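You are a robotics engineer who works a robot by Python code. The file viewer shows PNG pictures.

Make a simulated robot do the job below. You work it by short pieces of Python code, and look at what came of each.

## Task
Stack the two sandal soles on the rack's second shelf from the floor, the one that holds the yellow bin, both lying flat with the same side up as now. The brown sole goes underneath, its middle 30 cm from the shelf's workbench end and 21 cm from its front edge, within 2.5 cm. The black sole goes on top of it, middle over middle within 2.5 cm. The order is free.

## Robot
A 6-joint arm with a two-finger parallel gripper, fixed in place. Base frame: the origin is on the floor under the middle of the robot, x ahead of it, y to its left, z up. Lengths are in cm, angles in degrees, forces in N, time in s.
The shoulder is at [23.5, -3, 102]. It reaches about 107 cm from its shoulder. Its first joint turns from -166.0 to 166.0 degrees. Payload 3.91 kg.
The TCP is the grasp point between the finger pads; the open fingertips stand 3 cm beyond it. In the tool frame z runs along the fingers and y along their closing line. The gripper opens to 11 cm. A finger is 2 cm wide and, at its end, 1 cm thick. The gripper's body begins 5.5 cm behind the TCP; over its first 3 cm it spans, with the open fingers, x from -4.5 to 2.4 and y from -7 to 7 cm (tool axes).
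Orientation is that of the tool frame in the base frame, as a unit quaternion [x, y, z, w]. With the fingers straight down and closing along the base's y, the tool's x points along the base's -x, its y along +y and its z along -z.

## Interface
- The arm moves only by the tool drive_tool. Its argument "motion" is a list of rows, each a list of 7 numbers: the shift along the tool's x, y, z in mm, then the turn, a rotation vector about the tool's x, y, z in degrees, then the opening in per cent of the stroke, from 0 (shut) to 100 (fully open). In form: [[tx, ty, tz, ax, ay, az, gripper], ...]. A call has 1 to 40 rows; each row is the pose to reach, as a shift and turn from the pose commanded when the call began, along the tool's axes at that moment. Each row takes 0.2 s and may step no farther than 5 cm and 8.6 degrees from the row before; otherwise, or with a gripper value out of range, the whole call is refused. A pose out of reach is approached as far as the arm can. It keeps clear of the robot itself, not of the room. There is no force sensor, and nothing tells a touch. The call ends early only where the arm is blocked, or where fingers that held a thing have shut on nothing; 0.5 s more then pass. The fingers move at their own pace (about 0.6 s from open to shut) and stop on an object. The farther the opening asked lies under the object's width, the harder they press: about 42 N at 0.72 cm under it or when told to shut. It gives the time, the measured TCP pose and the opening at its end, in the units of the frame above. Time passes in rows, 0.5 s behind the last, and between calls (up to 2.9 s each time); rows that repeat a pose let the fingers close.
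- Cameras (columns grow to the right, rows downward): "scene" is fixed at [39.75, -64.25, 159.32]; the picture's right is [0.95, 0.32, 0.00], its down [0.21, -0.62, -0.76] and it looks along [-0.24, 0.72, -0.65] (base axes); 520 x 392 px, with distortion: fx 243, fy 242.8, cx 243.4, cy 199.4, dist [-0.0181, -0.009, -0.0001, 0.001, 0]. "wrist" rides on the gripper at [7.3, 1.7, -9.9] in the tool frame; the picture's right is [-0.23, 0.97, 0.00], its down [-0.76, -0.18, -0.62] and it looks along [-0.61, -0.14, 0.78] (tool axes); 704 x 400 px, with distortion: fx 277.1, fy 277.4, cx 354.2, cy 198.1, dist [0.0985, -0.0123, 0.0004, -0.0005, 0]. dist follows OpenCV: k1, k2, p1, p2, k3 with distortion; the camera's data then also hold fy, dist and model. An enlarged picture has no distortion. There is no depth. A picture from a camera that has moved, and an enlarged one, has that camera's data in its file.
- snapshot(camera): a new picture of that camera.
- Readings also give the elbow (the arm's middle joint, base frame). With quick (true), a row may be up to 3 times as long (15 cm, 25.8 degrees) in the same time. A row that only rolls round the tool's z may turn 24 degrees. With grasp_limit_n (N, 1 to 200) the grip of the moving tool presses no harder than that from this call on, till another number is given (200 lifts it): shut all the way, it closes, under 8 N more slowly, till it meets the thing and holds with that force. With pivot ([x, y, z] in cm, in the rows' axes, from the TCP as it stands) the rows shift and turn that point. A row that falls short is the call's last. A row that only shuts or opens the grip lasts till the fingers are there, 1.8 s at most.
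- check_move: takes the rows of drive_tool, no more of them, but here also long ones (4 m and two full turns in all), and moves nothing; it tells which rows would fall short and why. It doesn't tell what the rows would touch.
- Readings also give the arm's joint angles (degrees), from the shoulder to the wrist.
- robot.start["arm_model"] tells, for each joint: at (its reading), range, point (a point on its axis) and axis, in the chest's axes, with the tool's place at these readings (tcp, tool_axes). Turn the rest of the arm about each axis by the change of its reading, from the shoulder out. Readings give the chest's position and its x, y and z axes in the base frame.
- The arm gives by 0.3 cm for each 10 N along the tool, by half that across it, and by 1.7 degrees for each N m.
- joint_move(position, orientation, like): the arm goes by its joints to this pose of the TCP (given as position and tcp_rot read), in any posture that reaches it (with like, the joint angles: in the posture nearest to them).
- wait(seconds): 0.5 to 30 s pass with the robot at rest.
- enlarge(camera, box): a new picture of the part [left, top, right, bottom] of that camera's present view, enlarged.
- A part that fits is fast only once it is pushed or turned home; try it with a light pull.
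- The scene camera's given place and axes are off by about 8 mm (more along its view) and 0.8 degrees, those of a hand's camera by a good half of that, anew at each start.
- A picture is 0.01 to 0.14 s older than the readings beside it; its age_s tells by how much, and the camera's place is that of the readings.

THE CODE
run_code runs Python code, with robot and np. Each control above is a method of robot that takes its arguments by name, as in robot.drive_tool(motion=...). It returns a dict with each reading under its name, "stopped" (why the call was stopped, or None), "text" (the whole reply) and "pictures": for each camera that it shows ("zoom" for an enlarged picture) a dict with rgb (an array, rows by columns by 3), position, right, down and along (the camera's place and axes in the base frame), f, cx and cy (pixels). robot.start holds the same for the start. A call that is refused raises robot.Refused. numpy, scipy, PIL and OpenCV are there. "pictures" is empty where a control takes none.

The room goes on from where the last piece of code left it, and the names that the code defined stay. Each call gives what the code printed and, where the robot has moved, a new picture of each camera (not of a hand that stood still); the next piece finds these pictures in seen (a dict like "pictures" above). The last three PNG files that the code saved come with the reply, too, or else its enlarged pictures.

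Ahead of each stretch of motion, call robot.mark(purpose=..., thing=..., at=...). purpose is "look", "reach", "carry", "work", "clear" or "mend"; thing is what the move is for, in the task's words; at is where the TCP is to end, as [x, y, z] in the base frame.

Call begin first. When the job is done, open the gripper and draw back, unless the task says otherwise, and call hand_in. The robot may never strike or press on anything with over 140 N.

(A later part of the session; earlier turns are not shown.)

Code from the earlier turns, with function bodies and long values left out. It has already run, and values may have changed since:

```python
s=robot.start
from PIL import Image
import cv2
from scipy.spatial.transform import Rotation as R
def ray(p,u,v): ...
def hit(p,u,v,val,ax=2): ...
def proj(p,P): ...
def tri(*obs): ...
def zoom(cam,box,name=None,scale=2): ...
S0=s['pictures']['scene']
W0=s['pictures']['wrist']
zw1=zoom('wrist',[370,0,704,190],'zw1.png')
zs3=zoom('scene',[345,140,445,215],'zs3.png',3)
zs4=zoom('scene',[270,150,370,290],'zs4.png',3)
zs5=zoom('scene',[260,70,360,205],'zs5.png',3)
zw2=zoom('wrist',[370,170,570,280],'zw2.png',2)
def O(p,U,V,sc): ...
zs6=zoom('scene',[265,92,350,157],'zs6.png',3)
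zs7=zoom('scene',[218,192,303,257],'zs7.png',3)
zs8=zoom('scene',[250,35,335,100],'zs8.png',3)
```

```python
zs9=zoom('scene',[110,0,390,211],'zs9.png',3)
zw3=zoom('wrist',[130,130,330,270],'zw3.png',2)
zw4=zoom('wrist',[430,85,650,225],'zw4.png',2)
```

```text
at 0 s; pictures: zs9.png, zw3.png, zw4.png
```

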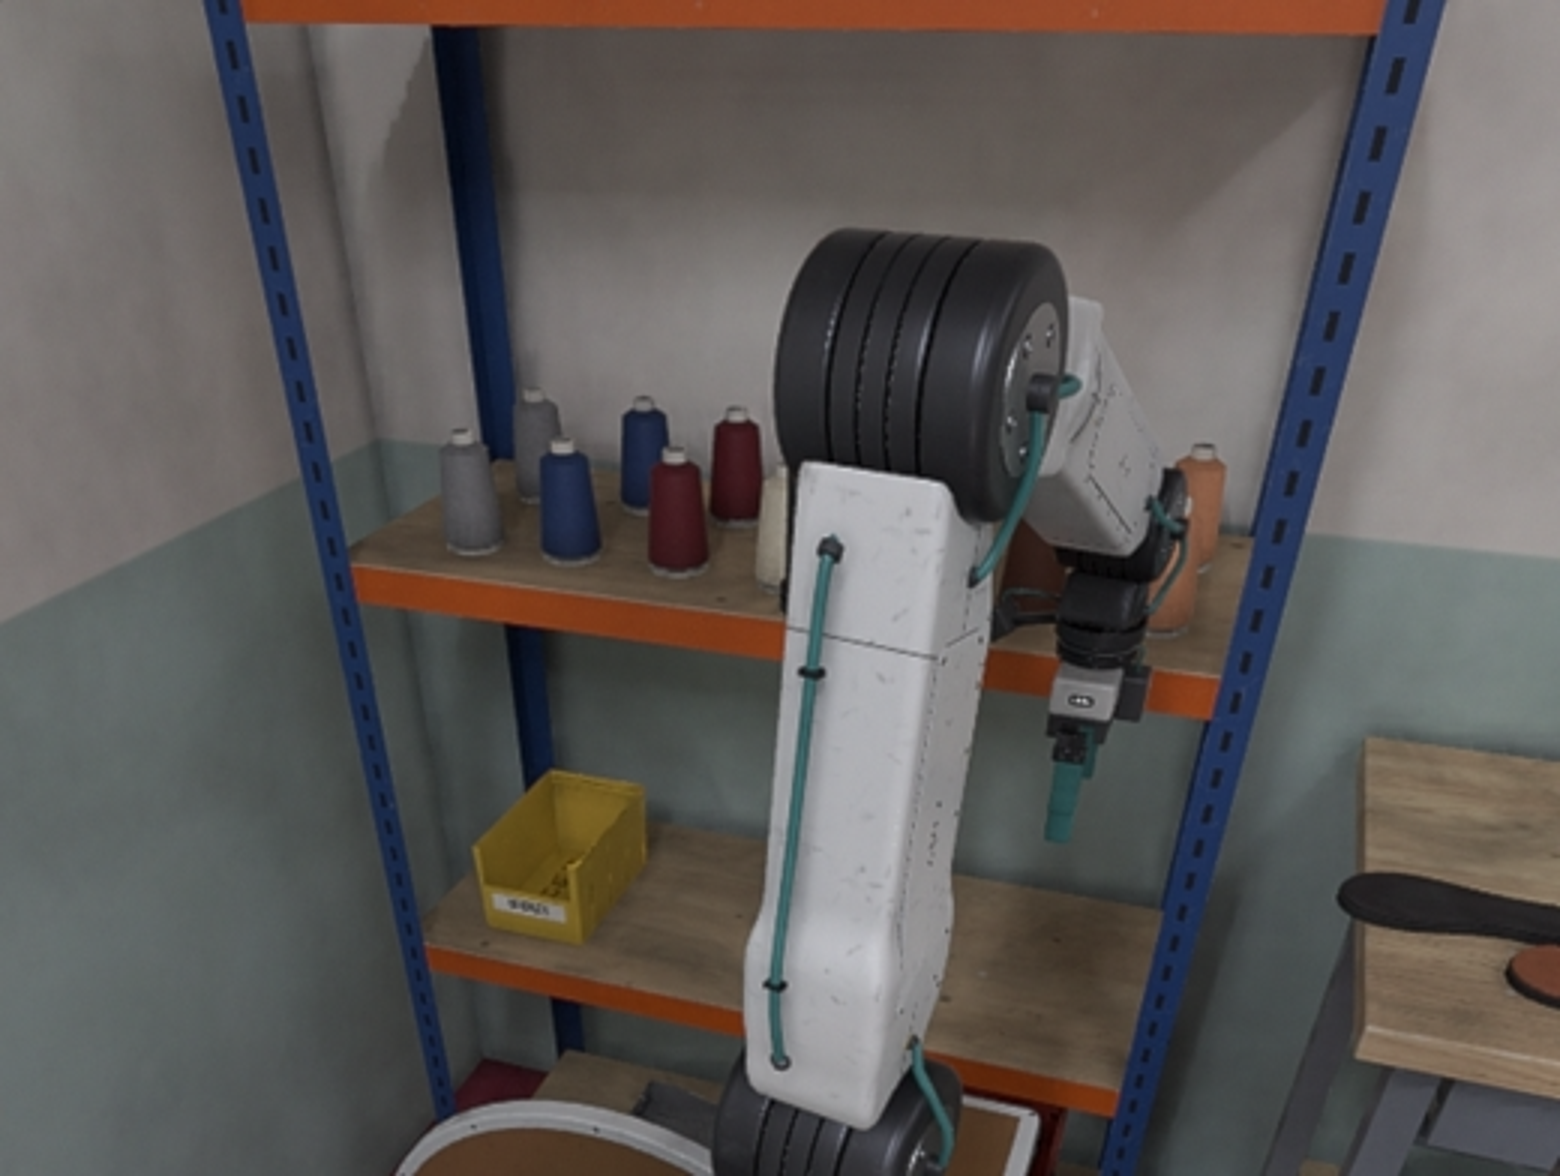

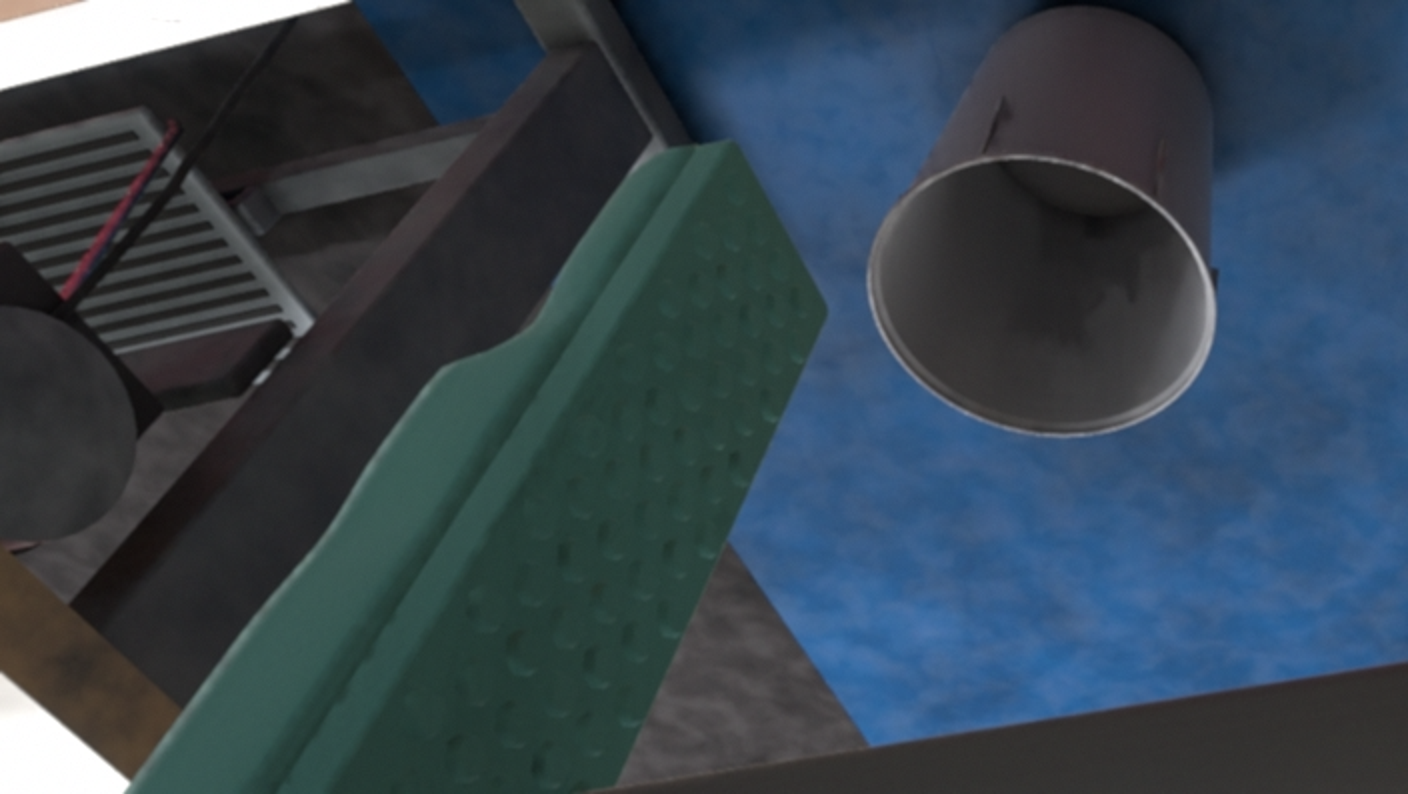

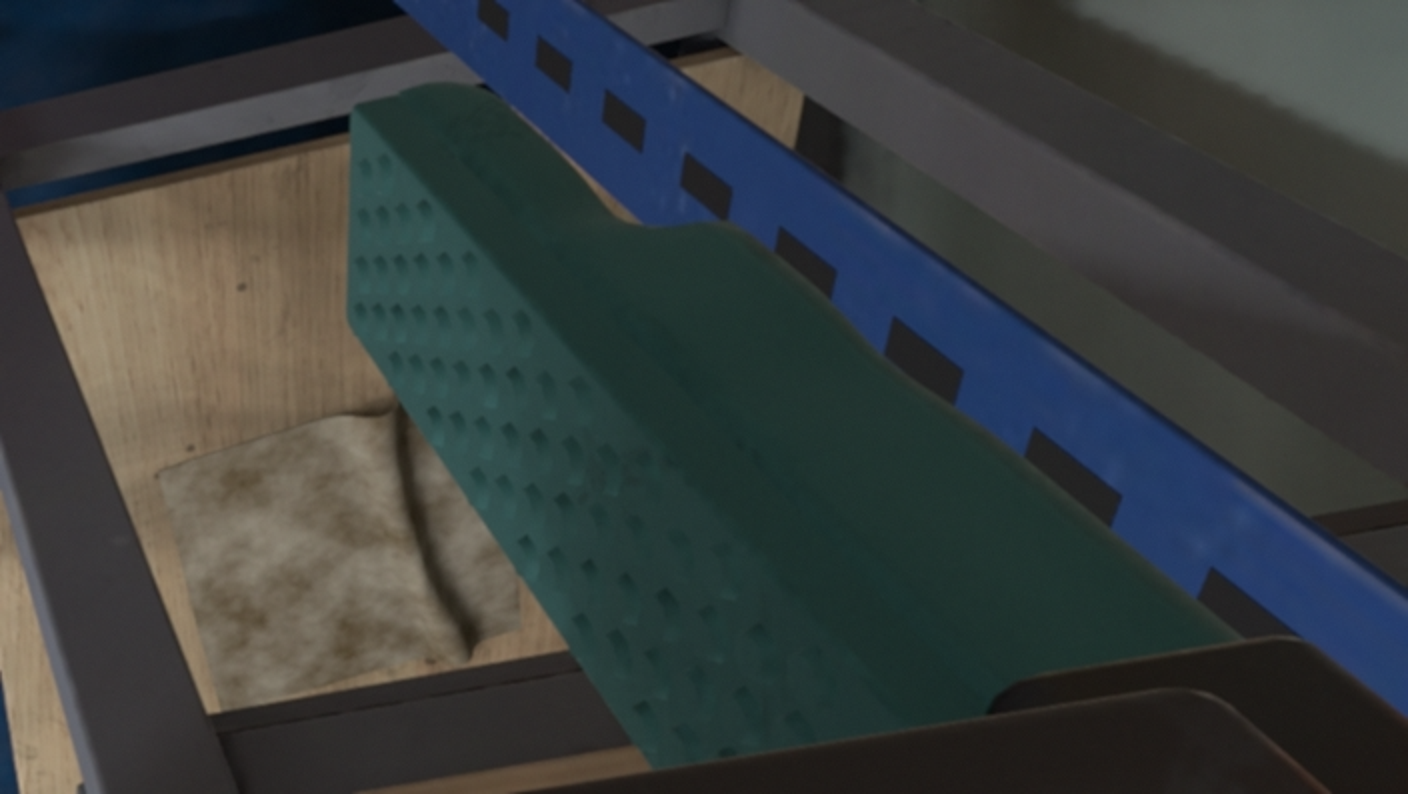

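```python
from scipy.optimize import least_squares
SC=np.array(S0['position'])
def isscene(p): return np.linalg.norm(np.array(p['position'])-SC)<0.1
def corr(p,P):
    k='s' if isscene(p) else 'w'
    M=np.stack([p['right'],p['down'],p['along']],1).astype(float)
    M2=M@R.from_rotvec(np.radians([P[k+'rx'],P[k+'ry'],P[k+'rz']])).as_matrix()
    q=dict(p); q['position']=np.array(p['position'])+M@np.array([P[k+'tx'],P[k+'ty'],P[k+'tz']])
    q['right'],q['down'],q['along']=M2.T
    return q
PAR={};PRI={}
for k,sr,st in(('s',.8,.8),('w',.45,.45)):
    for a in 'xyz':
        PAR[k+'r'+a]=0.;PRI[k+'r'+a]=(0,sr);PAR[k+'t'+a]=0.;PRI[k+'t'+a]=(0,st*(1.5 if a=='z' else 1))
OBS=[]
def nxy(p,u,v):
    o,d=ray(p,u,v);return np.array([d@p['right'],d@p['down']])/(d@p['along'])
def pt(name,o,fn,sig=.06): OBS.append((name,'p',o[0],nxy(*o),fn,np.radians(sig)))
def ln(name,o,fn,sig=.06): OBS.append((name,'l',o[0],nxy(*o),fn,np.radians(sig)))
def free(name,*os,sig=.06):
    X=tri(*os)[0]
    for a,x in zip('xyz',X): PAR[name+a]=x
    for o in os: pt(name,o,lambda P,n=name:np.array([P[n+'x'],P[n+'y'],P[n+'z']]),sig)
def resid(P,named=False):
    r=[];nm=[];cache={}
    for name,kind,p,xy,fn,sig in OBS:
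        if id(p) not in cache:
            q=corr(p,P);cache[id(p)]=(q['position'],np.stack([q['right'],q['down'],q['along']]))
        o,M=cache[id(p)]
        if kind=='p':
            c=M@(fn(P)-o);e=list((c[:2]/c[2]-xy)/sig)
        else:
            X,D=fn(P);n=np.cross(M@(X-o),M@D);e=[(n@[xy[0],xy[1],1])/np.hypot(n[0],n[1])/sig]
        r+=e;nm+=[name]*len(e)
    for k,(m,sg) in PRI.items(): r.append((P[k]-m)/sg);nm.append('prior '+k)
    return (np.array(r),nm) if named else np.array(r)
def solve(show=True,only=None):
    ks=list(PAR)
    res=least_squares(lambda x:resid(dict(zip(ks,x))),[PAR[k] for k in ks],loss='soft_l1',f_scale=2)
    PAR.update(dict(zip(ks,res.x)))
    sd=np.sqrt(np.diag(np.linalg.pinv(res.jac.T@res.jac)))
    if show:
        print(', '.join(f'{k}={PAR[k]:.2f}±{d:.2f}' for k,d in zip(ks,sd) if not k.startswith('_')))
        r,nm=resid(PAR,True);print('rms',r.std(),[(n,round(x,1)) for n,x in zip(nm,r) if abs(x)>2])
def pose(r): return np.array(r['position'],float),R.from_quat(r['tcp_rot']).as_matrix()
p0,R0=pose(s)
T0=lambda v:p0+R0@np.array(v,float)
# fingers
PAR['fw']=1.;PRI['fw']=(1,.1);PAR['fz']=3.;PRI['fz']=(3,.08)
pt('fl1',O(zw3,731,139,2),lambda P:T0([P['fw'],-5.5,P['fz']]),.12)
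pt('fl2',O(zw3,829,310,2),lambda P:T0([-P['fw'],-5.5,P['fz']]),.12)
pt('fr1',O(zw4,351,103,2),lambda P:T0([P['fw'],5.5,P['fz']]),.12)
pt('fr2',O(zw4,347,322,2),lambda P:T0([-P['fw'],5.5,P['fz']]),.12)
pt('tipnear',O(zs6,658,1042,3),lambda P:T0([0,-6.4,P['fz']]),.08)
pt('tipfar',O(zs6,777,835,3),lambda P:T0([-1,5.5,P['fz']]),.08)
# base ring
PAR.update(br=9.,bz=87.,ba=0.)
for i,(U,V) in enumerate([(364,692),(466,913),(757,1019),(1047,931),(1145,714)]):
    pt('ring',O(zs7,U,V,3),lambda P,i=i:np.array([23.49+P['br']*np.cos(np.radians(P['ba']+195+45*i)),-3.09+P['br']*np.sin(np.radians(P['ba']+195+45*i)),P['bz']]),.04)
ax=np.array([.9849,-.1732,0]);CH=np.array(s['chest position'])
ln('shoulder',O(zs7,1086,312,3),lambda P:(CH+[-.01,-3.01,.01],ax),.15)
ln('elbow',O(zs8,840,592,3),lambda P:(np.array(s['elbow']),ax),.15)
ln('wristj',O(zs8,1300,1032,3),lambda P:(T0([0,0,-20.5]),ax),.15)
# rack: frame at front right post's outer corner
PAR.update(rx=44.,ry=60.,ra=0.,rw=100.,pw=4.,z2=60.,z3=105.,z4=150.,bh=4.,rd=40.,bo=.3,eo=.3)
PRI['bo']=(.3,.3)
def RK(P,x,y,z):
    a=np.radians(P['ra']);return np.array([P['rx']+x*np.cos(a)-y*np.sin(a),P['ry']+x*np.sin(a)+y*np.cos(a),z])
RX=lambda P:RK(P,1,0,0)-RK(P,0,0,0);RY=lambda P:RK(P,0,1,0)-RK(P,0,0,0);EZ=np.array([0,0,1.])
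for o in(O(zs4,603,858,3),O(zw1,231,48,2)): pt('footL',o,lambda P:RK(P,-P['pw'],0,0),.1)
for o in(O(zs4,641,867,3),O(zw1,233,98,2)): pt('footR',o,lambda P:RK(P,0,0,0),.1)
for o in(O(zs9,1446,2,3),O(zs6,1480,2,3),O(zs6,1169,1172,3),O(zw1,566,400,2)): ln('postR',o,lambda P:(RK(P,0,0,0),EZ))
for o in(O(zs9,1384,20,3),O(zs6,1199,503,3),O(zs6,1170,636,3),O(zw1,1268,790,2),O(zw1,700,385,2)): ln('postRin',o,lambda P:(RK(P,-P['pw'],0,0),EZ),.1)
for o in(O(zs9,204,2,3),O(zs9,323,570,3),O(zs9,436,1115,3)): ln('postL',o,lambda P:(RK(P,-P['rw'],0,0),EZ),.1)
for o in(O(zs9,427,947,3),O(zs4,717,381,3),O(zs4,2,231,3),O(zw1,469,215,2),O(zw1,470,3,2)): ln('s2top',o,lambda P:(RK(P,0,P['bo'],P['z2']),RX(P)))
for o in(O(zs9,432,971,3),O(zs4,708,421,3),O(zs4,2,269,3),O(zw1,436,194,2),O(zw1,436,3,2)): ln('s2bot',o,lambda P:(RK(P,0,P['bo'],P['z2']-P['bh']),RX(P)))
for o in(O(zs9,354,565,3),O(zs6,1197,502,3),O(zs6,432,402,3)): ln('s3top',o,lambda P:(RK(P,0,P['bo'],P['z3']),RX(P)))
for o in(O(zs9,360,601,3),O(zs6,1168,637,3),O(zs6,412,532,3)): ln('s3bot',o,lambda P:(RK(P,0,P['bo'],P['z3']-P['bh']),RX(P)))
for o in(O(zs9,248,22,3),O(zs9,1378,35,3)): ln('s4bot',o,lambda P:(RK(P,0,P['bo'],P['z4']-P['bh']),RX(P)))
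for o in(O(zw1,552,272,2),O(zw1,1400,62,2)): ln('s2end',o,lambda P:(RK(P,-P['eo'],0,P['z2']),RY(P)))
for o in(O(zs4,462,49,3),O(zs4,780,102,3),O(zs9,652,824,3)): ln('s2back',o,lambda P:(RK(P,0,P['rd'],P['z2']),RX(P)))
# bench
PAR.update(bx=61.,by=41.,bang=0.,zb=88.,bt=4.,bd=60.)
def BN(P,x,y,z):
    a=np.radians(P['bang']);return np.array([P['bx']+x*np.cos(a)-y*np.sin(a),P['by']+x*np.sin(a)+y*np.cos(a),z])
BX=lambda P:BN(P,1,0,0)-BN(P,0,0,0);BY=lambda P:BN(P,0,1,0)-BN(P,0,0,0)
for o in(O(zs3,165,772,3),O(zw2,196,487,2)): pt('bcorner',o,lambda P:BN(P,0,0,P['zb']-P['bt']),.1)
ln('bendbot',O(zw2,1074,337,2),lambda P:(BN(P,0,0,P['zb']-P['bt']),BY(P)))
pt('btop',O(zs3,199,688,3),lambda P:BN(P,0,0,P['zb']),.1)
pt('bback',O(zs5,1192,530,3),lambda P:BN(P,0,P['bd'],P['zb']),.1)
ln('bfront',O(zs3,1550,941,3),lambda P:(BN(P,0,0,P['zb']),BX(P)),.1)
ln('bfrontb',O(zs3,1555,1046,3),lambda P:(BN(P,0,0,P['zb']-P['bt']),BX(P)),.1)
free('_screw',O(zs7,1429,140,3),O(W0,469,212,2),sig=.1)
free('_knot2',O(zs4,1510,743,3),O(zw2,819,231,2))
free('_knot3',O(zs4,1078,749,3),O(zw4,241,287,2))
free('_leg',O(zs4,845,1050,3),O(zw1,121,374,2),sig=.1);PRI['_legz']=(0,.1)
solve()
```

```text
srx=-0.78±0.12, stx=-0.85±0.18, sry=-0.86±0.12, sty=0.11±0.31, srz=-0.55±0.09, stz=-0.51±0.35, wrx=-0.03±0.07, wtx=0.11±0.04, wry=0.40±0.13, wty=0.44±0.05, wrz=0.01±0.11, wtz=0.99±0.07, fw=0.96±0.02, fz=3.01±0.07, br=8.51±0.06, bz=87.14±0.28, ba=2.21±0.31, rx=44.94±0.13, ry=59.90±0.14, ra=0.23±0.15, rw=99.59±0.42, pw=3.80±0.07, z2=59.63±0.24, z3=109.55±0.15, z4=159.47±0.24, bh=4.10±0.10, rd=41.35±0.42, bo=0.36±0.12, eo=0.30±0.14, bx=60.11±0.18, by=41.03±0.11, bang=0.05±0.23, zb=87.83±0.20, bt=3.64±0.20, bd=61.15±0.87
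rms 0.5520224224656168 [('s2bot', np.float64(2.1))]
at 0 s; pictures: none, as the robot has not moved
```

```python
def C(p): return corr(p,PAR)
def OC(p,U,V,sc): return O(C(p),U,V,sc)
def ortho(p,z,x0,x1,y0,y1,res=25,grid=5):
    xs=np.arange(x0,x1,1/res);ys=np.arange(y1,y0,-1/res)
    X,Y=np.meshgrid(xs,ys);q=C(p)
    Pts=np.stack([X.ravel(),Y.ravel(),np.full(X.size,z)],1)
    uv=proj(q,Pts).astype(np.float32)
    dd=Pts-q['position'];uv[(dd@q['along'])<0.45*np.linalg.norm(dd,axis=1)]=-100
    im=cv2.remap(p['rgb'],uv[:,0].reshape(X.shape),uv[:,1].reshape(X.shape),cv2.INTER_CUBIC)
    if grid:
        for x in range(int(np.ceil(x0/grid))*grid,int(x1)+1,grid):
            c=int((x-x0)*res);cv2.line(im,(c,0),(c,im.shape[0]),(0,255,255),1);cv2.putText(im,str(x),(c+2,14),0,.5,(255,255,0),1)
        for y in range(int(np.ceil(y0/grid))*grid,int(y1)+1,grid):
            c=int((y1-y)*res);cv2.line(im,(0,c),(im.shape[1],c),(0,255,255),1);cv2.putText(im,str(y),(2,c-2),0,.5,(255,255,0),1)
    return im
# thickness of the brown sole
b=hit(*OC(zs3,1230,702,3),PAR['zb'])
print(b,[ (t,(proj(C(zs3),b+[0,0,t])[0]+.5)*3-.5) for t in (1,1.2,1.4,1.6)])
Image.fromarray(ortho(zs3,PAR['zb']+1.3,54,106,38,74)).save('o1.png')
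print('pole base/top',tri(OC(S0,1008,960,3),OC(W0,48,497,2)))
print('table corner',tri(OC(S0,1350,1039,3),OC(S0,1350,1039,3)) if 0 else tri(OC(S0,918,909,3),OC(W0,88,423,2)))
zs10=zoom('scene',[348,140,408,185],'zs10.png',3)
zs11=zoom('scene',[380,155,445,200],'zs11.png',3)
```

```text
[90.84 50.9  87.83] [(1, array([1245.95,  676.91])), (1.2, array([1249.12,  671.85])), (1.4, array([1252.3 ,  666.78])), (1.6, array([1255.48,  661.7 ]))]
pole base/top (array([ 53.51, -25.33,  79.44]), [2.3995080959561337, 2.399508095956139])
table corner (array([ 46.3 , -19.94,  75.62]), [0.05598838454067893, 0.055988384540692354])
at 0 s; pictures: o1.png, zs10.png, zs11.png
```

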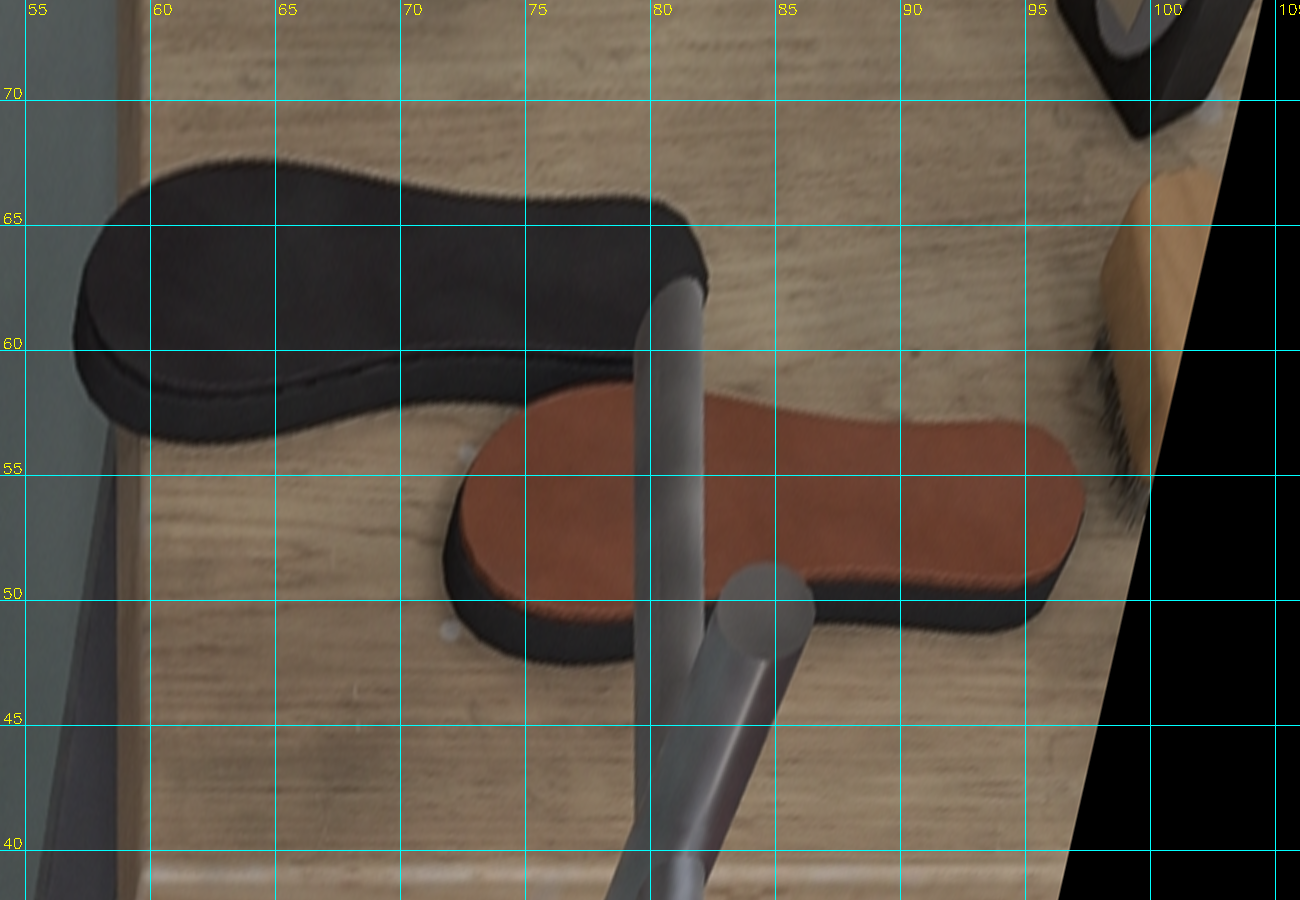

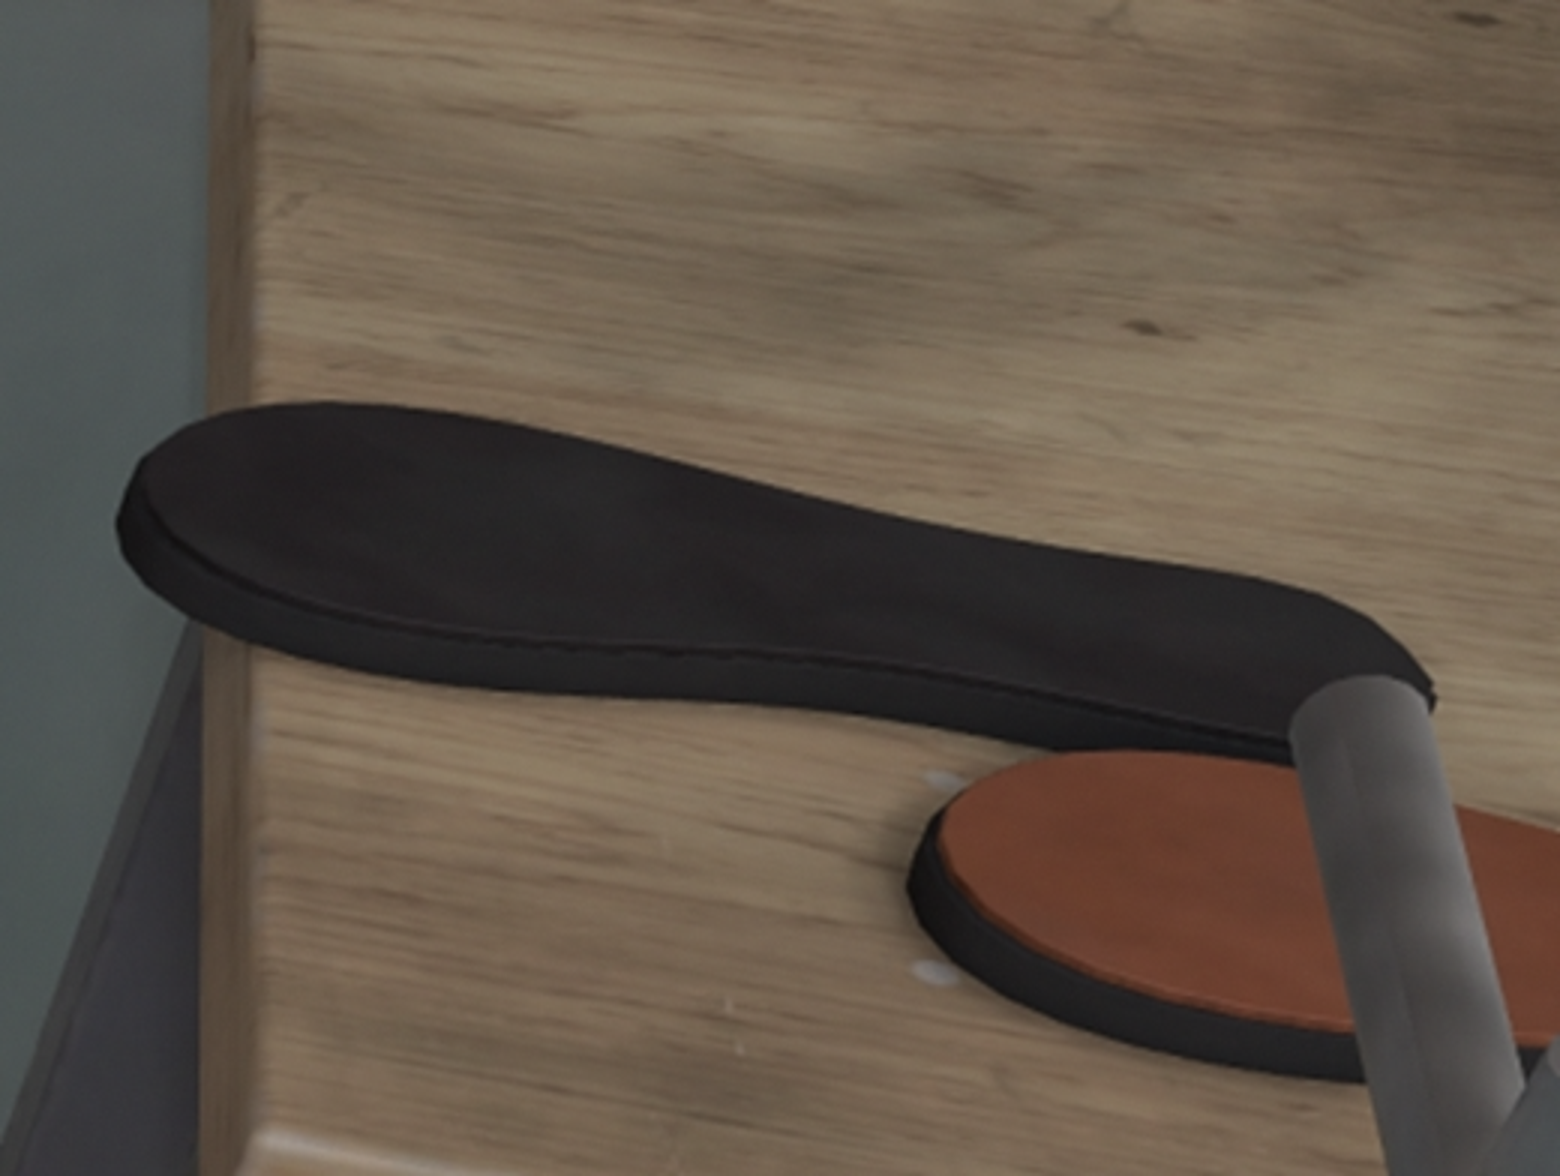

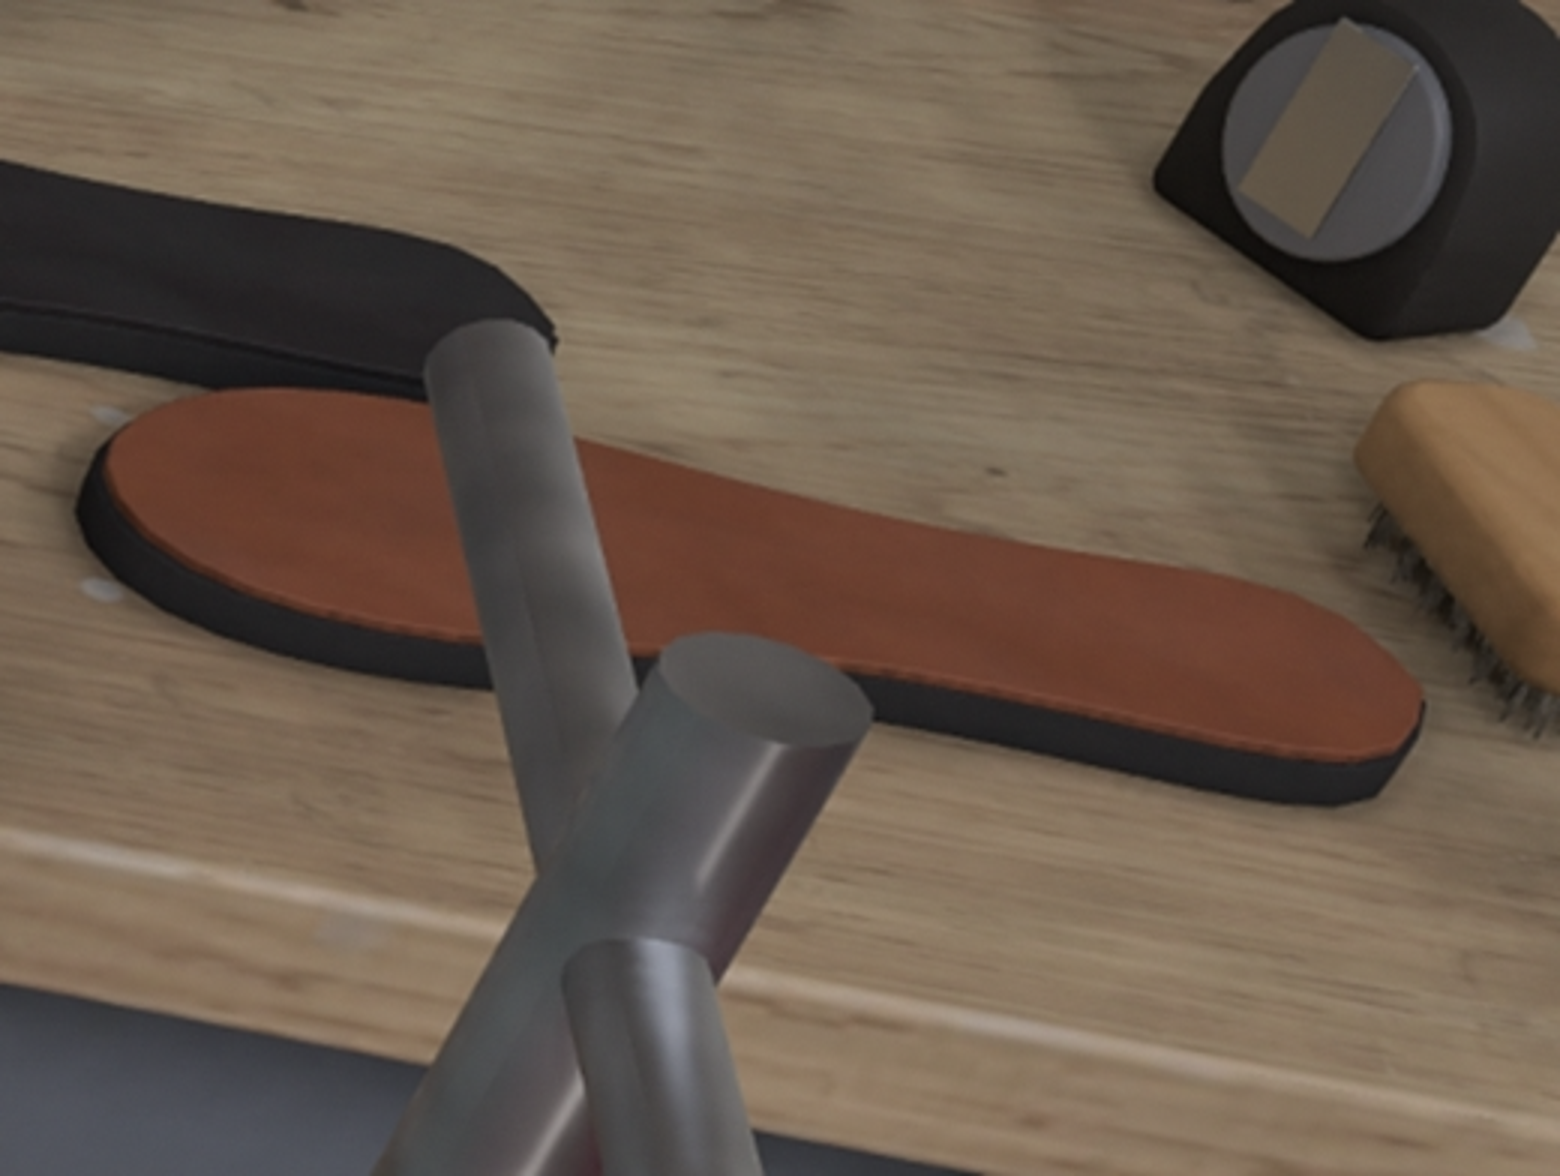

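```python
AM=s['arm_model'];Q0=np.array(AM['at']);JP=np.array(AM['point'])+CH;JA=np.array(AM['axis']);LIM=np.array(AM['range'])
TCP0=np.array(AM['tcp'])+CH;TA0=R.from_matrix(np.array(AM['tool_axes']).T).as_matrix()
def fk(q):
    Rm=np.eye(3);t=np.zeros(3);pts=[]
    for i in range(7):
        pts.append(Rm@JP[i]+t)
        if i==2: continue
        Ri=R.from_rotvec(JA[i]/np.linalg.norm(JA[i])*np.radians(q[i]-Q0[i])).as_matrix()
        t=t+Rm@(JP[i]-Ri@JP[i]);Rm=Rm@Ri
    return Rm@TCP0+t,Rm@TA0,pts
IDX=[0,1,3,4,5,6]
def ik(p,Rm,q0):
    def f(x):
        q=np.array(q0,float);q[IDX]=x;a,B,_=fk(q)
        return np.r_[a-p,30*R.from_matrix(B@Rm.T).as_rotvec(),1e-4*(x-np.array(q0)[IDX])]
    r=least_squares(f,np.clip(np.array(q0,float)[IDX],LIM[IDX,0]+.01,LIM[IDX,1]-.01),bounds=(LIM[IDX,0],LIM[IDX,1]))
    q=np.array(q0,float);q[IDX]=r.x;return q,np.linalg.norm(r.fun[:6])
DOWN=np.diag([-1.,1,-1])
def ori(yaw,tilt): return R.from_euler('z',yaw,degrees=True).as_matrix()@R.from_euler('y',-tilt,degrees=True).as_matrix()@DOWN
def boxes():
    return {'post':([41,59.8,0],[45,63.8,200]),'s3':([-55,59.8,105.3],[45,102,125]),'s2':([-55,60,55],[45,102,PAR['z2']]),
            'bench':([60,41,0],[200,102,PAR['zb']]),'stand':([10,-33,0],[35.5,27.5,84.5]),'wall':([-60,102,0],[200,110,200])}
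def bd(P,b): return np.linalg.norm(np.maximum(0,np.maximum(np.array(b[0])-P,P-np.array(b[1]))),axis=1)
TILT=20
def sole_pts(off=2.7):
    # outline (bottom) in tool frame, grasp 'off' heelward of the middle
    o=[(-12.5,0),(-11,3.2),(-9,4.4),(-6,4.8),(0,3.7),(4,3.1),(9,3.3),(11.5,2.4),(12.5,0)]
    W=np.array([[x-off+3*np.sin(np.radians(TILT)),sg*y,-3.4] for x,y in o for sg in(1,-1)])
    return W@ori(0,TILT)
def clear(p,Rm,q,held=False):
    _,_,pts=fk(q);el,wr=pts[3],pts[5];parts={}
    parts['fore']=(el+np.linspace(0,1,15)[:,None]*(wr-el),np.linspace(6.8,4.5,15))
    parts['hand']=(p+np.linspace(-20.5,-11,5)[:,None]*Rm[:,2],np.full(5,4.))
    parts['body']=(p+np.array([[x,y,z] for x in(-4.5,2.4) for y in(-8,8) for z in(-5.5,-10)])@Rm.T,np.zeros(8))
    parts['cam']=(p+np.array([[8.5,1.7,-11.5]])@Rm.T,np.array([3.5]))
    parts['tips']=(p+np.array([[x,y,3] for x in(-1,1) for y in(-6,6)])@Rm.T,np.zeros(4))
    if held: sp=sole_pts();parts['sole']=(p+sp@Rm.T,np.zeros(len(sp)))
    return sorted([(round(float((bd(P,b)-r).min()),1),k,bn) for k,(P,r) in parts.items() for bn,b in boxes().items()])
from scipy.interpolate import PchipInterpolator,CubicSpline
def path(p_start,R_start,way,vmax=4.2,wmax=7.,acc=1.1,vend=.5,kind='pchip'):
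    """way: list of (pos,R). Smooth curve, eased in and out; returns the poses of 0.2 s rows."""
    Ps=np.array([p_start]+[w[0] for w in way],float);Rs=[R_start]+[w[1] for w in way]
    rv=np.array([R.from_matrix(M@R_start.T).as_rotvec() for M in Rs])
    d=np.r_[0,np.cumsum(np.maximum(np.linalg.norm(np.diff(Ps,axis=0),axis=1),1e-3+np.degrees(np.linalg.norm(np.diff(rv,axis=0),axis=1))*.3))]
    F=PchipInterpolator(d,np.c_[Ps,rv]);u=np.linspace(0,d[-1],1500);V=F(u)
    dr=np.degrees((R.from_rotvec(V[1:,3:])*R.from_rotvec(V[:-1,3:]).inv()).magnitude())
    L=np.r_[0,np.cumsum(np.maximum(np.linalg.norm(np.diff(V[:,:3],axis=0),axis=1),dr*vmax/wmax)+1e-9)]
    n=1
    while True:
        k=np.arange(n);st=np.minimum(vmax,np.minimum(acc*(k+.7),vend+acc*.8*(n-1-k)))
        if st.sum()>=L[-1]: break
        n+=1
    V=F(np.interp(np.cumsum(st)/st.sum()*L[-1],L,u))
    return [(v[:3],R.from_rotvec(v[3:]).as_matrix()@R_start) for v in V]
def rows(p_start,R_start,poses,g):
    g=np.broadcast_to(g,len(poses))
    return [[*map(float,10*R_start.T@(p-p_start)),*map(float,np.degrees(R.from_matrix(R_start.T@M).as_rotvec())),float(gi)] for (p,M),gi in zip(poses,g)]
def review(poses,q,held=False):
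    for p,M in poses:
        q,e=ik(p,M,q);print(p,np.round(q[IDX]),round(e,2),clear(p,M,q,held)[:2])
    return q
cur=s
pl=path(*pose(cur),[([55,49,105.5],ori(0,12)),([75,53.5,100.5],ori(0,TILT))])
q=review(pl,Q0)
print(robot.check_move(motion=rows(*pose(cur),pl,85))['text'])
print('grasp');q=review([(np.array([86.5,54,91.2]),ori(0,TILT))],q)
print('carry')
pc=path(np.array([86.5,54,91.2]),ori(0,TILT),[([85.5,53.6,96.5],ori(0,TILT)),([68,48,99],ori(20,18)),([42,45,96],ori(62,12)),([22,53,82],ori(90,12)),([16.5,68,70],ori(92,18)),([15,79,68],ori(92,TILT))])
q=review(pc,q,True);print(len(pc))
q=review([(np.array([14.7,82.8,63.1]),ori(92,TILT))],q,True)
```

```text
[ 31.82  40.84 107.7 ] [-79.   1. 117.  -0.  62.  80.] 0.0 [(11.0, 'body', 's3'), (12.0, 'body', 'post')]
[ 33.41  41.5  107.67] [-78.   2. 116.  -1.  62.  79.] 0.0 [(10.3, 'body', 's3'), (10.8, 'body', 'post')]
[ 35.95  42.54 107.57] [-76.   4. 114.  -3.  61.  78.] 0.0 [(9.3, 'body', 'post'), (9.3, 'body', 's3')]
[ 39.45  43.9  107.33] [-73.   7. 111.  -5.  61.  76.] 0.0 [(7.9, 'body', 'post'), (7.9, 'body', 's3')]
[ 43.08  45.23 107.  ] [-70.  10. 108.  -7.  60.  74.] 0.0 [(6.6, 'body', 'post'), (6.6, 'body', 's3')]
[ 46.73  46.49 106.59] [-68.  13. 105.  -9.  60.  72.] 0.0 [(5.3, 'body', 'post'), (5.3, 'body', 's3')]
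[ 50.4   47.66 106.12] [-65.  16. 101. -10.  59.  70.] 0.0 [(4.3, 'body', 'post'), (4.3, 'body', 's3')]
[ 54.09  48.75 105.62] [-63.  19.  98. -12.  59.  69.] 0.0 [(5.6, 'body', 'post'), (5.6, 'body', 's3')]
[ 57.8   49.75 105.06] [-61.  22.  94. -14.  58.  67.] 0.0 [(5.1, 'cam', 'post'), (5.1, 'cam', 's3')]
[ 61.49  50.69 104.31] [-59.  26.  90. -15.  58.  66.] 0.0 [(5.6, 'cam', 'post'), (5.6, 'cam', 's3')]
[ 65.17  51.55 103.41] [-57.  29.  86. -16.  57.  65.] 0.0 [(7.5, 'cam', 'post'), (7.5, 'cam', 's3')]
[ 68.67  52.31 102.45] [-55.  33.  81. -17.  57.  63.] 0.0 [(9.9, 'cam', 'post'), (9.9, 'cam', 's3')]
[ 71.4   52.86 101.63] [-54.  36.  78. -18.  56.  62.] 0.0 [(10.6, 'tips', 'bench'), (12.1, 'cam', 'post')]
[ 73.37  53.22 101.02] [-53.  38.  75. -18.  56.  61.] 0.0 [(10.0, 'tips', 'bench'), (13.7, 'cam', 'post')]
[ 74.57  53.43 100.64] [-52.  39.  73. -19.  56.  61.] 0.0 [(9.6, 'tips', 'bench'), (14.8, 'cam', 'post')]
[ 75.   53.5 100.5] [-52.  40.  73. -19.  56.  61.] 0.0 [(9.5, 'tips', 'bench'), (15.2, 'cam', 'post')]
every row is in reach
grasp
[86.5 54.  91.2] [-46.  57.  54. -17.  56.  54.] 0.0 [(0.2, 'tips', 'bench'), (7.7, 'body', 'bench')]
carry
[86.47 53.98 91.97] [-46.  57.  54. -17.  57.  53.] 0.0 [(0.7, 'sole', 'bench'), (1.0, 'tips', 'bench')]
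[86.28 53.9  93.82] [-46.  55.  54. -17.  58.  53.] 0.0 [(2.6, 'sole', 'bench'), (2.8, 'tips', 'bench')]
[85.41 53.57 96.58] [-46.  53.  55. -17.  59.  53.] 0.0 [(5.3, 'sole', 'bench'), (5.6, 'tips', 'bench')]
[81.84 52.2  97.84] [-47.  46.  66. -17.  55.  52.] 0.0 [(6.6, 'sole', 'bench'), (6.8, 'tips', 'bench')]
[77.94 50.81 98.43] [-48.  40.  75. -16.  51.  49.] 0.0 [(7.1, 'sole', 'bench'), (7.4, 'tips', 'bench')]
[73.98 49.52 98.79] [-49.  34.  84. -15.  47.  46.] 0.0 [(7.3, 'sole', 'bench'), (7.8, 'tips', 'bench')]
[69.95 48.41 98.97] [-51.  30.  91. -14.  44.  42.] 0.0 [(7.4, 'sole', 'bench'), (8.0, 'tips', 'bench')]
[65.84 47.62 98.97] [-53.  26.  98. -13.  42.  38.] 0.0 [(7.3, 'sole', 'bench'), (8.0, 'tips', 'bench')]
[61.72 46.95 98.78] [-55.  22. 103. -11.  40.  34.] 0.0 [(6.9, 'sole', 'bench'), (7.8, 'tips', 'bench')]
[57.6  46.33 98.44] [-57.  20. 108.  -9.  38.  28.] 0.0 [(6.4, 'sole', 'bench'), (7.5, 'tips', 'bench')]
[53.56 45.8  97.98] [-60.  17. 112.  -7.  37.  22.] 0.0 [(5.7, 'sole', 'bench'), (7.5, 'tips', 'bench')]
[49.54 45.38 97.4 ] [-63.  15. 116.  -5.  36.  17.] 0.0 [(5.7, 'sole', 'bench'), (6.9, 'body', 'post')]
[45.45 45.09 96.7 ] [-66.  14. 119.  -4.  35.  13.] 0.0 [(6.7, 'sole', 'post'), (7.6, 'body', 'post')]
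[41.35 45.01 95.85] [-70.  13. 122.  -3.  34.   9.] 0.0 [(5.5, 'sole', 'post'), (8.8, 'body', 's3')]
[37.45 45.45 94.42] [-74.  13. 124.  -2.  32.   7.] 0.0 [(4.8, 'sole', 'post'), (9.3, 'body', 's3')]
[33.85 46.35 92.49] [-78.  15. 124.  -2.  29.   5.] 0.0 [(5.7, 'sole', 'post'), (8.2, 'sole', 'stand')]
[30.52 47.55 90.26] [-82.  18. 124.  -1.  26.   4.] 0.0 [(7.3, 'sole', 'stand'), (7.4, 'sole', 'post')]
[27.46 49.   87.81] [-86.  22. 123.  -1.  24.   2.] 0.0 [(7.3, 'sole', 'stand'), (9.9, 'body', 'post')]
[24.68 50.69 85.19] [-89.  26. 121.  -0.  22.   2.] 0.0 [(8.7, 'sole', 'stand'), (8.8, 'fore', 's3')]
[22.29 52.69 82.4 ] [-91.  31. 118.  -1.  20.   2.] 0.0 [(7.2, 'fore', 's3'), (7.7, 'hand', 's3')]
[20.54 55.13 79.49] [-93.  36. 114.  -2.  18.   4.] 0.0 [(6.3, 'fore', 's3'), (6.8, 'hand', 's3')]
[19.26 57.91 76.64] [-94.  41. 109.  -3.  16.   6.] 0.0 [(5.9, 'fore', 's3'), (7.1, 'hand', 's3')]
[18.21 60.97 73.99] [-95.  46. 104.  -4.  15.   7.] 0.0 [(5.3, 'fore', 's3'), (8.3, 'hand', 's3')]
[17.31 64.33 71.67] [-96.  51.  98.  -4.  15.   8.] 0.0 [(4.5, 'fore', 's3'), (8.0, 'sole', 's2')]
[16.49 68.06 69.98] [-96.  55.  91.  -4.  16.   8.] 0.0 [(3.4, 'fore', 's3'), (6.6, 'sole', 's2')]
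[15.82 71.87 68.96] [-96.  60.  83.  -4.  19.   8.] 0.0 [(2.2, 'fore', 's3'), (5.7, 'sole', 's2')]
[15.4  74.91 68.37] [-96.  63.  76.  -4.  22.   8.] 0.0 [(1.5, 'fore', 's3'), (5.2, 'sole', 's2')]
[15.16 77.14 68.1 ] [-96.  66.  70.  -4.  24.   7.] 0.0 [(1.3, 'fore', 's3'), (5.0, 'sole', 's2')]
[15.04 78.5  68.02] [-96.  68.  66.  -3.  26.   7.] 0.0 [(1.1, 'fore', 's3'), (5.0, 'sole', 's2')]
[15. 79. 68.] [-96.  68.  65.  -3.  27.   7.] 0.0 [(1.0, 'fore', 's3'), (5.0, 'sole', 's2')]
30
[14.7 82.8 63.1] [-96.  79.  49.  -3.  32.   6.] 0.0 [(0.1, 'sole', 's2'), (0.3, 'tips', 's2')]
at 0 s; pictures: scene, wrist
```

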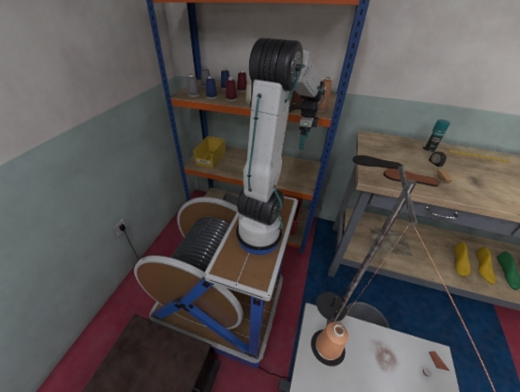

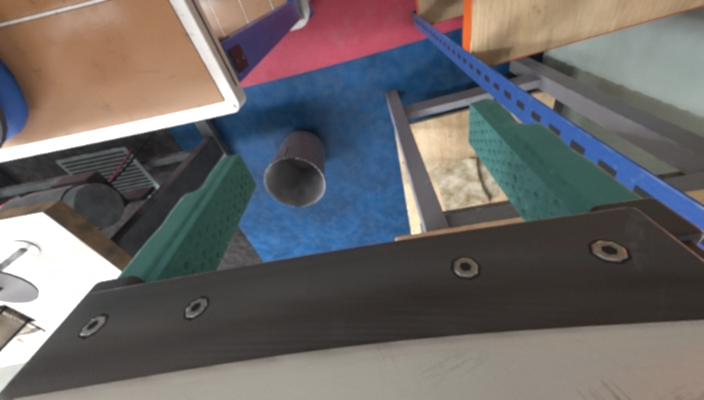

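```python
A5=JA[4]/np.linalg.norm(JA[4]);UP5=np.cross(ax,A5);WR=JP[5]
print(UP5)
def onside(p,U,V,w):
    o,d=ray(*OC(p,U,V,3));X=o+d*((w-(o-WR)@ax)/(d@ax));return np.array([(X-WR)@A5,(X-WR)@UP5])
for w in(3,3.5,4,4.5,5):
    print(w,[onside(zs8,U,V,w) for U,V in[(1105,597),(1038,826),(1231,826),(1173,1020),(1062,390),(1265,790),(1072,315),(925,850)]])
for w in (5,6,7): 
    o,d=ray(*OC(zs8,840,592,3));X=o+d*((w-(o-WR)@ax)/(d@ax));print('elbow',w,X-w*ax-JP[3])
# camera body in tool frame at y=1.7
for U,V in[(440,378),(447,265),(517,236),(540,290),(485,215)]:
    o,d=ray(*OC(zs6,U,V,3));o=R0.T@(o-p0);d=R0.T@d;print('cam',o+d*(1.7-o[1])/d[1])
```

```text
[0.08 0.47 0.88]
3 [array([-21.98,   2.14]), array([-22.11,  -1.72]), array([-7.79,  2.13]), array([-7.85, -1.71]), array([-27.99,   3.44]), array([-5.76,  3.39]), array([-28.58,   4.36]), array([-28.5 ,  -3.82])]
3.5 [array([-23.78,   1.64]), array([-23.91,  -2.14]), array([-9.9 ,  1.63]), array([-9.96, -2.13]), array([-29.66,   2.91]), array([-7.91,  2.86]), array([-30.24,   3.81]), array([-30.16,  -4.19])]
4 [array([-25.58,   1.14]), array([-25.7 ,  -2.56]), array([-12.01,   1.13]), array([-12.06,  -2.55]), array([-31.33,   2.39]), array([-10.07,   2.33]), array([-31.89,   3.26]), array([-31.82,  -4.56])]
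4.5 [array([-27.39,   0.64]), array([-27.5 ,  -2.97]), array([-14.11,   0.63]), array([-14.17,  -2.96]), array([-33.  ,   1.86]), array([-12.22,   1.8 ]), array([-33.55,   2.71]), array([-33.47,  -4.93])]
5 [array([-29.19,   0.14]), array([-29.3 ,  -3.39]), array([-16.22,   0.12]), array([-16.28,  -3.38]), array([-34.67,   1.33]), array([-14.37,   1.27]), array([-35.21,   2.16]), array([-35.13,  -5.31])]
elbow 5 [ 0.13  0.71 -0.07]
elbow 6 [-0.39 -2.25  0.63]
elbow 7 [-0.91 -5.21  1.33]
cam [ 8.79  1.7  -9.5 ]
cam [  8.96   1.7  -12.28]
cam [  7.35   1.7  -13.18]
cam [  6.62   1.7  -11.97]
cam [  8.18   1.7  -13.59]
at 0 s; pictures: none, as the robot has not moved
```

```python
def linkT(q,n):
    Rm=np.eye(3);t=np.zeros(3)
    for i in range(n+1):
        if i==2: continue
        Ri=R.from_rotvec(JA[i]/np.linalg.norm(JA[i])*np.radians(q[i]-Q0[i])).as_matrix()
        t=t+Rm@(JP[i]-Ri@JP[i]);Rm=Rm@Ri
    return Rm,t
FORE=np.array([WR+a*A5+u*UP5+w*ax for a in np.arange(-28,-2,.5) for u in(-3.8,3.8) for w in(-3.1,3.1)])
ROOT=np.array([WR+a*A5+u*UP5+w*ax for a in np.arange(-44,-26.9,.5) for u in(-4.8,4.8) for w in(-3.8,3.8)])
def tipdrop(t): return 3*np.cos(np.radians(t))+np.sin(np.radians(t))
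def sole_pts(off=2.7):
    o=[(-12.5,0),(-11,3.2),(-9,4.4),(-6,4.8),(0,3.7),(4,3.1),(9,3.3),(11.5,2.4),(12.5,0)]
    W=np.array([[x-off+3*np.sin(np.radians(TILT))-.6,sg*y,-tipdrop(TILT)-.2] for x,y in o for sg in(1,-1)])
    return W@ori(0,TILT)
def clear(p,Rm,q,held=False):
    _,_,pts=fk(q);parts={}
    A,t=linkT(q,4);parts['fore']=(FORE@A.T+t,0)
    A,t=linkT(q,3);parts['root']=(ROOT@A.T+t,0)
    parts['elbow']=(pts[3][None],7.)
    parts['hand']=(p+np.linspace(-20.5,-11,5)[:,None]*Rm[:,2],4.5)
    parts['body']=(p+np.array([[x,y,z] for x in(-4.5,2.4) for y in(-8,8) for z in(-5.5,-10)])@Rm.T,0)
    parts['cam']=(p+np.array([[8,1.7,-11.2]])@Rm.T,3.)
    parts['tips']=(p+np.array([[x,y,3] for x in(-1,1) for y in(-6,6)])@Rm.T,0)
    if held: parts['sole']=(p+sole_pts()@Rm.T,0)
    return sorted([(round(float((bd(P,b)-r).min()),1),k,bn) for k,(P,r) in parts.items() for bn,b in boxes().items()])
qs=np.array([-96,68,0,65,-3,27,7.])
for TILT in(20,25,30,35):
    out=[]
    for yc in(55,60,65,70,75,80,84):
        p=np.array([23.5-8.8*(yc+3)/87,yc-3*np.sin(np.radians(TILT))+.6,PAR['z2']+1.3+2+.2+tipdrop(TILT)]);M=ori(95.8,TILT)
        q,e=ik(p,M,qs);out.append((yc,round(q[5]),[c[0] for c in clear(p,M,q) if c[2]=='s3'][0]))
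    print(TILT,out)
```

```text
20 [(55, -5, 12.8), (60, 1, 9.6), (65, 6, 6.7), (70, 12, 4.2), (75, 19, 2.3), (80, 27, 1.5), (84, 34, 1.8)]
25 [(55, -13, 14.0), (60, -7, 10.9), (65, -1, 7.9), (70, 5, 5.3), (75, 11, 3.2), (80, 18, 2.0), (84, 25, 2.1)]
30 [(55, -21, 15.1), (60, -15, 12.0), (65, -9, 9.1), (70, -3, 6.4), (75, 3, 4.2), (80, 10, 2.7), (84, 17, 2.4)]
35 [(55, -28, 15.6), (60, -22, 13.1), (65, -17, 10.2), (70, -11, 7.5), (75, -4, 5.2), (80, 2, 3.5), (84, 8, 3.0)]
at 0 s; pictures: none, as the robot has not moved
```

```python
TILT=25
def go(poses,g,**kw):
    global cur
    r=robot.drive_tool(motion=rows(*pose(cur),poses,g),**kw);cur=r
    p,M=pose(r);print(r['text']);print('err',p-poses[-1][0],np.degrees(R.from_matrix(M@poses[-1][1].T).as_rotvec()),'stopped',r['stopped'])
    return r
def worst(poses,held=False,skip=()):
    q=np.array(cur['joint angles'],float);best={};qq=[]
    for p,M in poses:
        q,e=ik(p,M,q);qq.append(q);assert e<.05
        for c,k,b in clear(p,M,q,held): best[(k,b)]=min(c,best.get((k,b),99))
    qq=np.array(qq);print('rows',len(poses),'minJ6',qq[:,5].min().round(),'max dq',np.abs(np.diff(qq,axis=0)).max(0).round(),sorted([(c,k) for k,c in best.items()])[:6])
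pl=path(*pose(cur),[([55,47.3,104.5],ori(0,14)),([74,53.3,99.5],ori(0,TILT))])
worst(pl)
robot.mark(purpose='reach',thing='brown sole',at=[86.7,54,91.2])
go(pl,np.linspace(100,85,len(pl)))
H1=cur
W1=robot.snapshot(camera='wrist')['pictures']['wrist']
Image.fromarray(W1['rgb']).resize((1408,800),Image.BICUBIC).save('w1.png')
zs12=zoom('scene',[350,115,450,195],'zs12.png',3)
zw5=zoom('wrist',[200,0,560,230],'zw5.png',2)
```

```text
rows 15 minJ6 51.0 max dq [3. 4. 0. 4. 3. 1. 2.] [(6.0, ('body', 'post')), (6.0, ('body', 's3')), (7.1, ('cam', 'post')), (7.1, ('cam', 's3')), (8.5, ('tips', 'bench')), (8.9, ('tips', 'post'))]
time_s: 3.4
position: [74.03, 53.25, 99.44]
tcp_rot: [0.001, 0.977, -0.001, 0.215]
width: 9.4
joint angles: [-53.3, 38.1, 0.0, 78.1, -25.6, 51.2, 67.3]
elbow: [41.34, 20.83, 133.31]
joints allow a turn about the tool's z of: [100.0, -240.0]
chest position: [23.5, -0.08, 101.92]
chest axes: [[1.0, 0.0, -0.0001], [0.0, 1.0, -0.0001], [0.0001, 0.0001, 1.0]]
err [ 0.03 -0.05 -0.06] [-0.09  0.18 -0.14] stopped None
at 3 s; pictures: scene, wrist, w1.png, zs12.png, zw5.png
```

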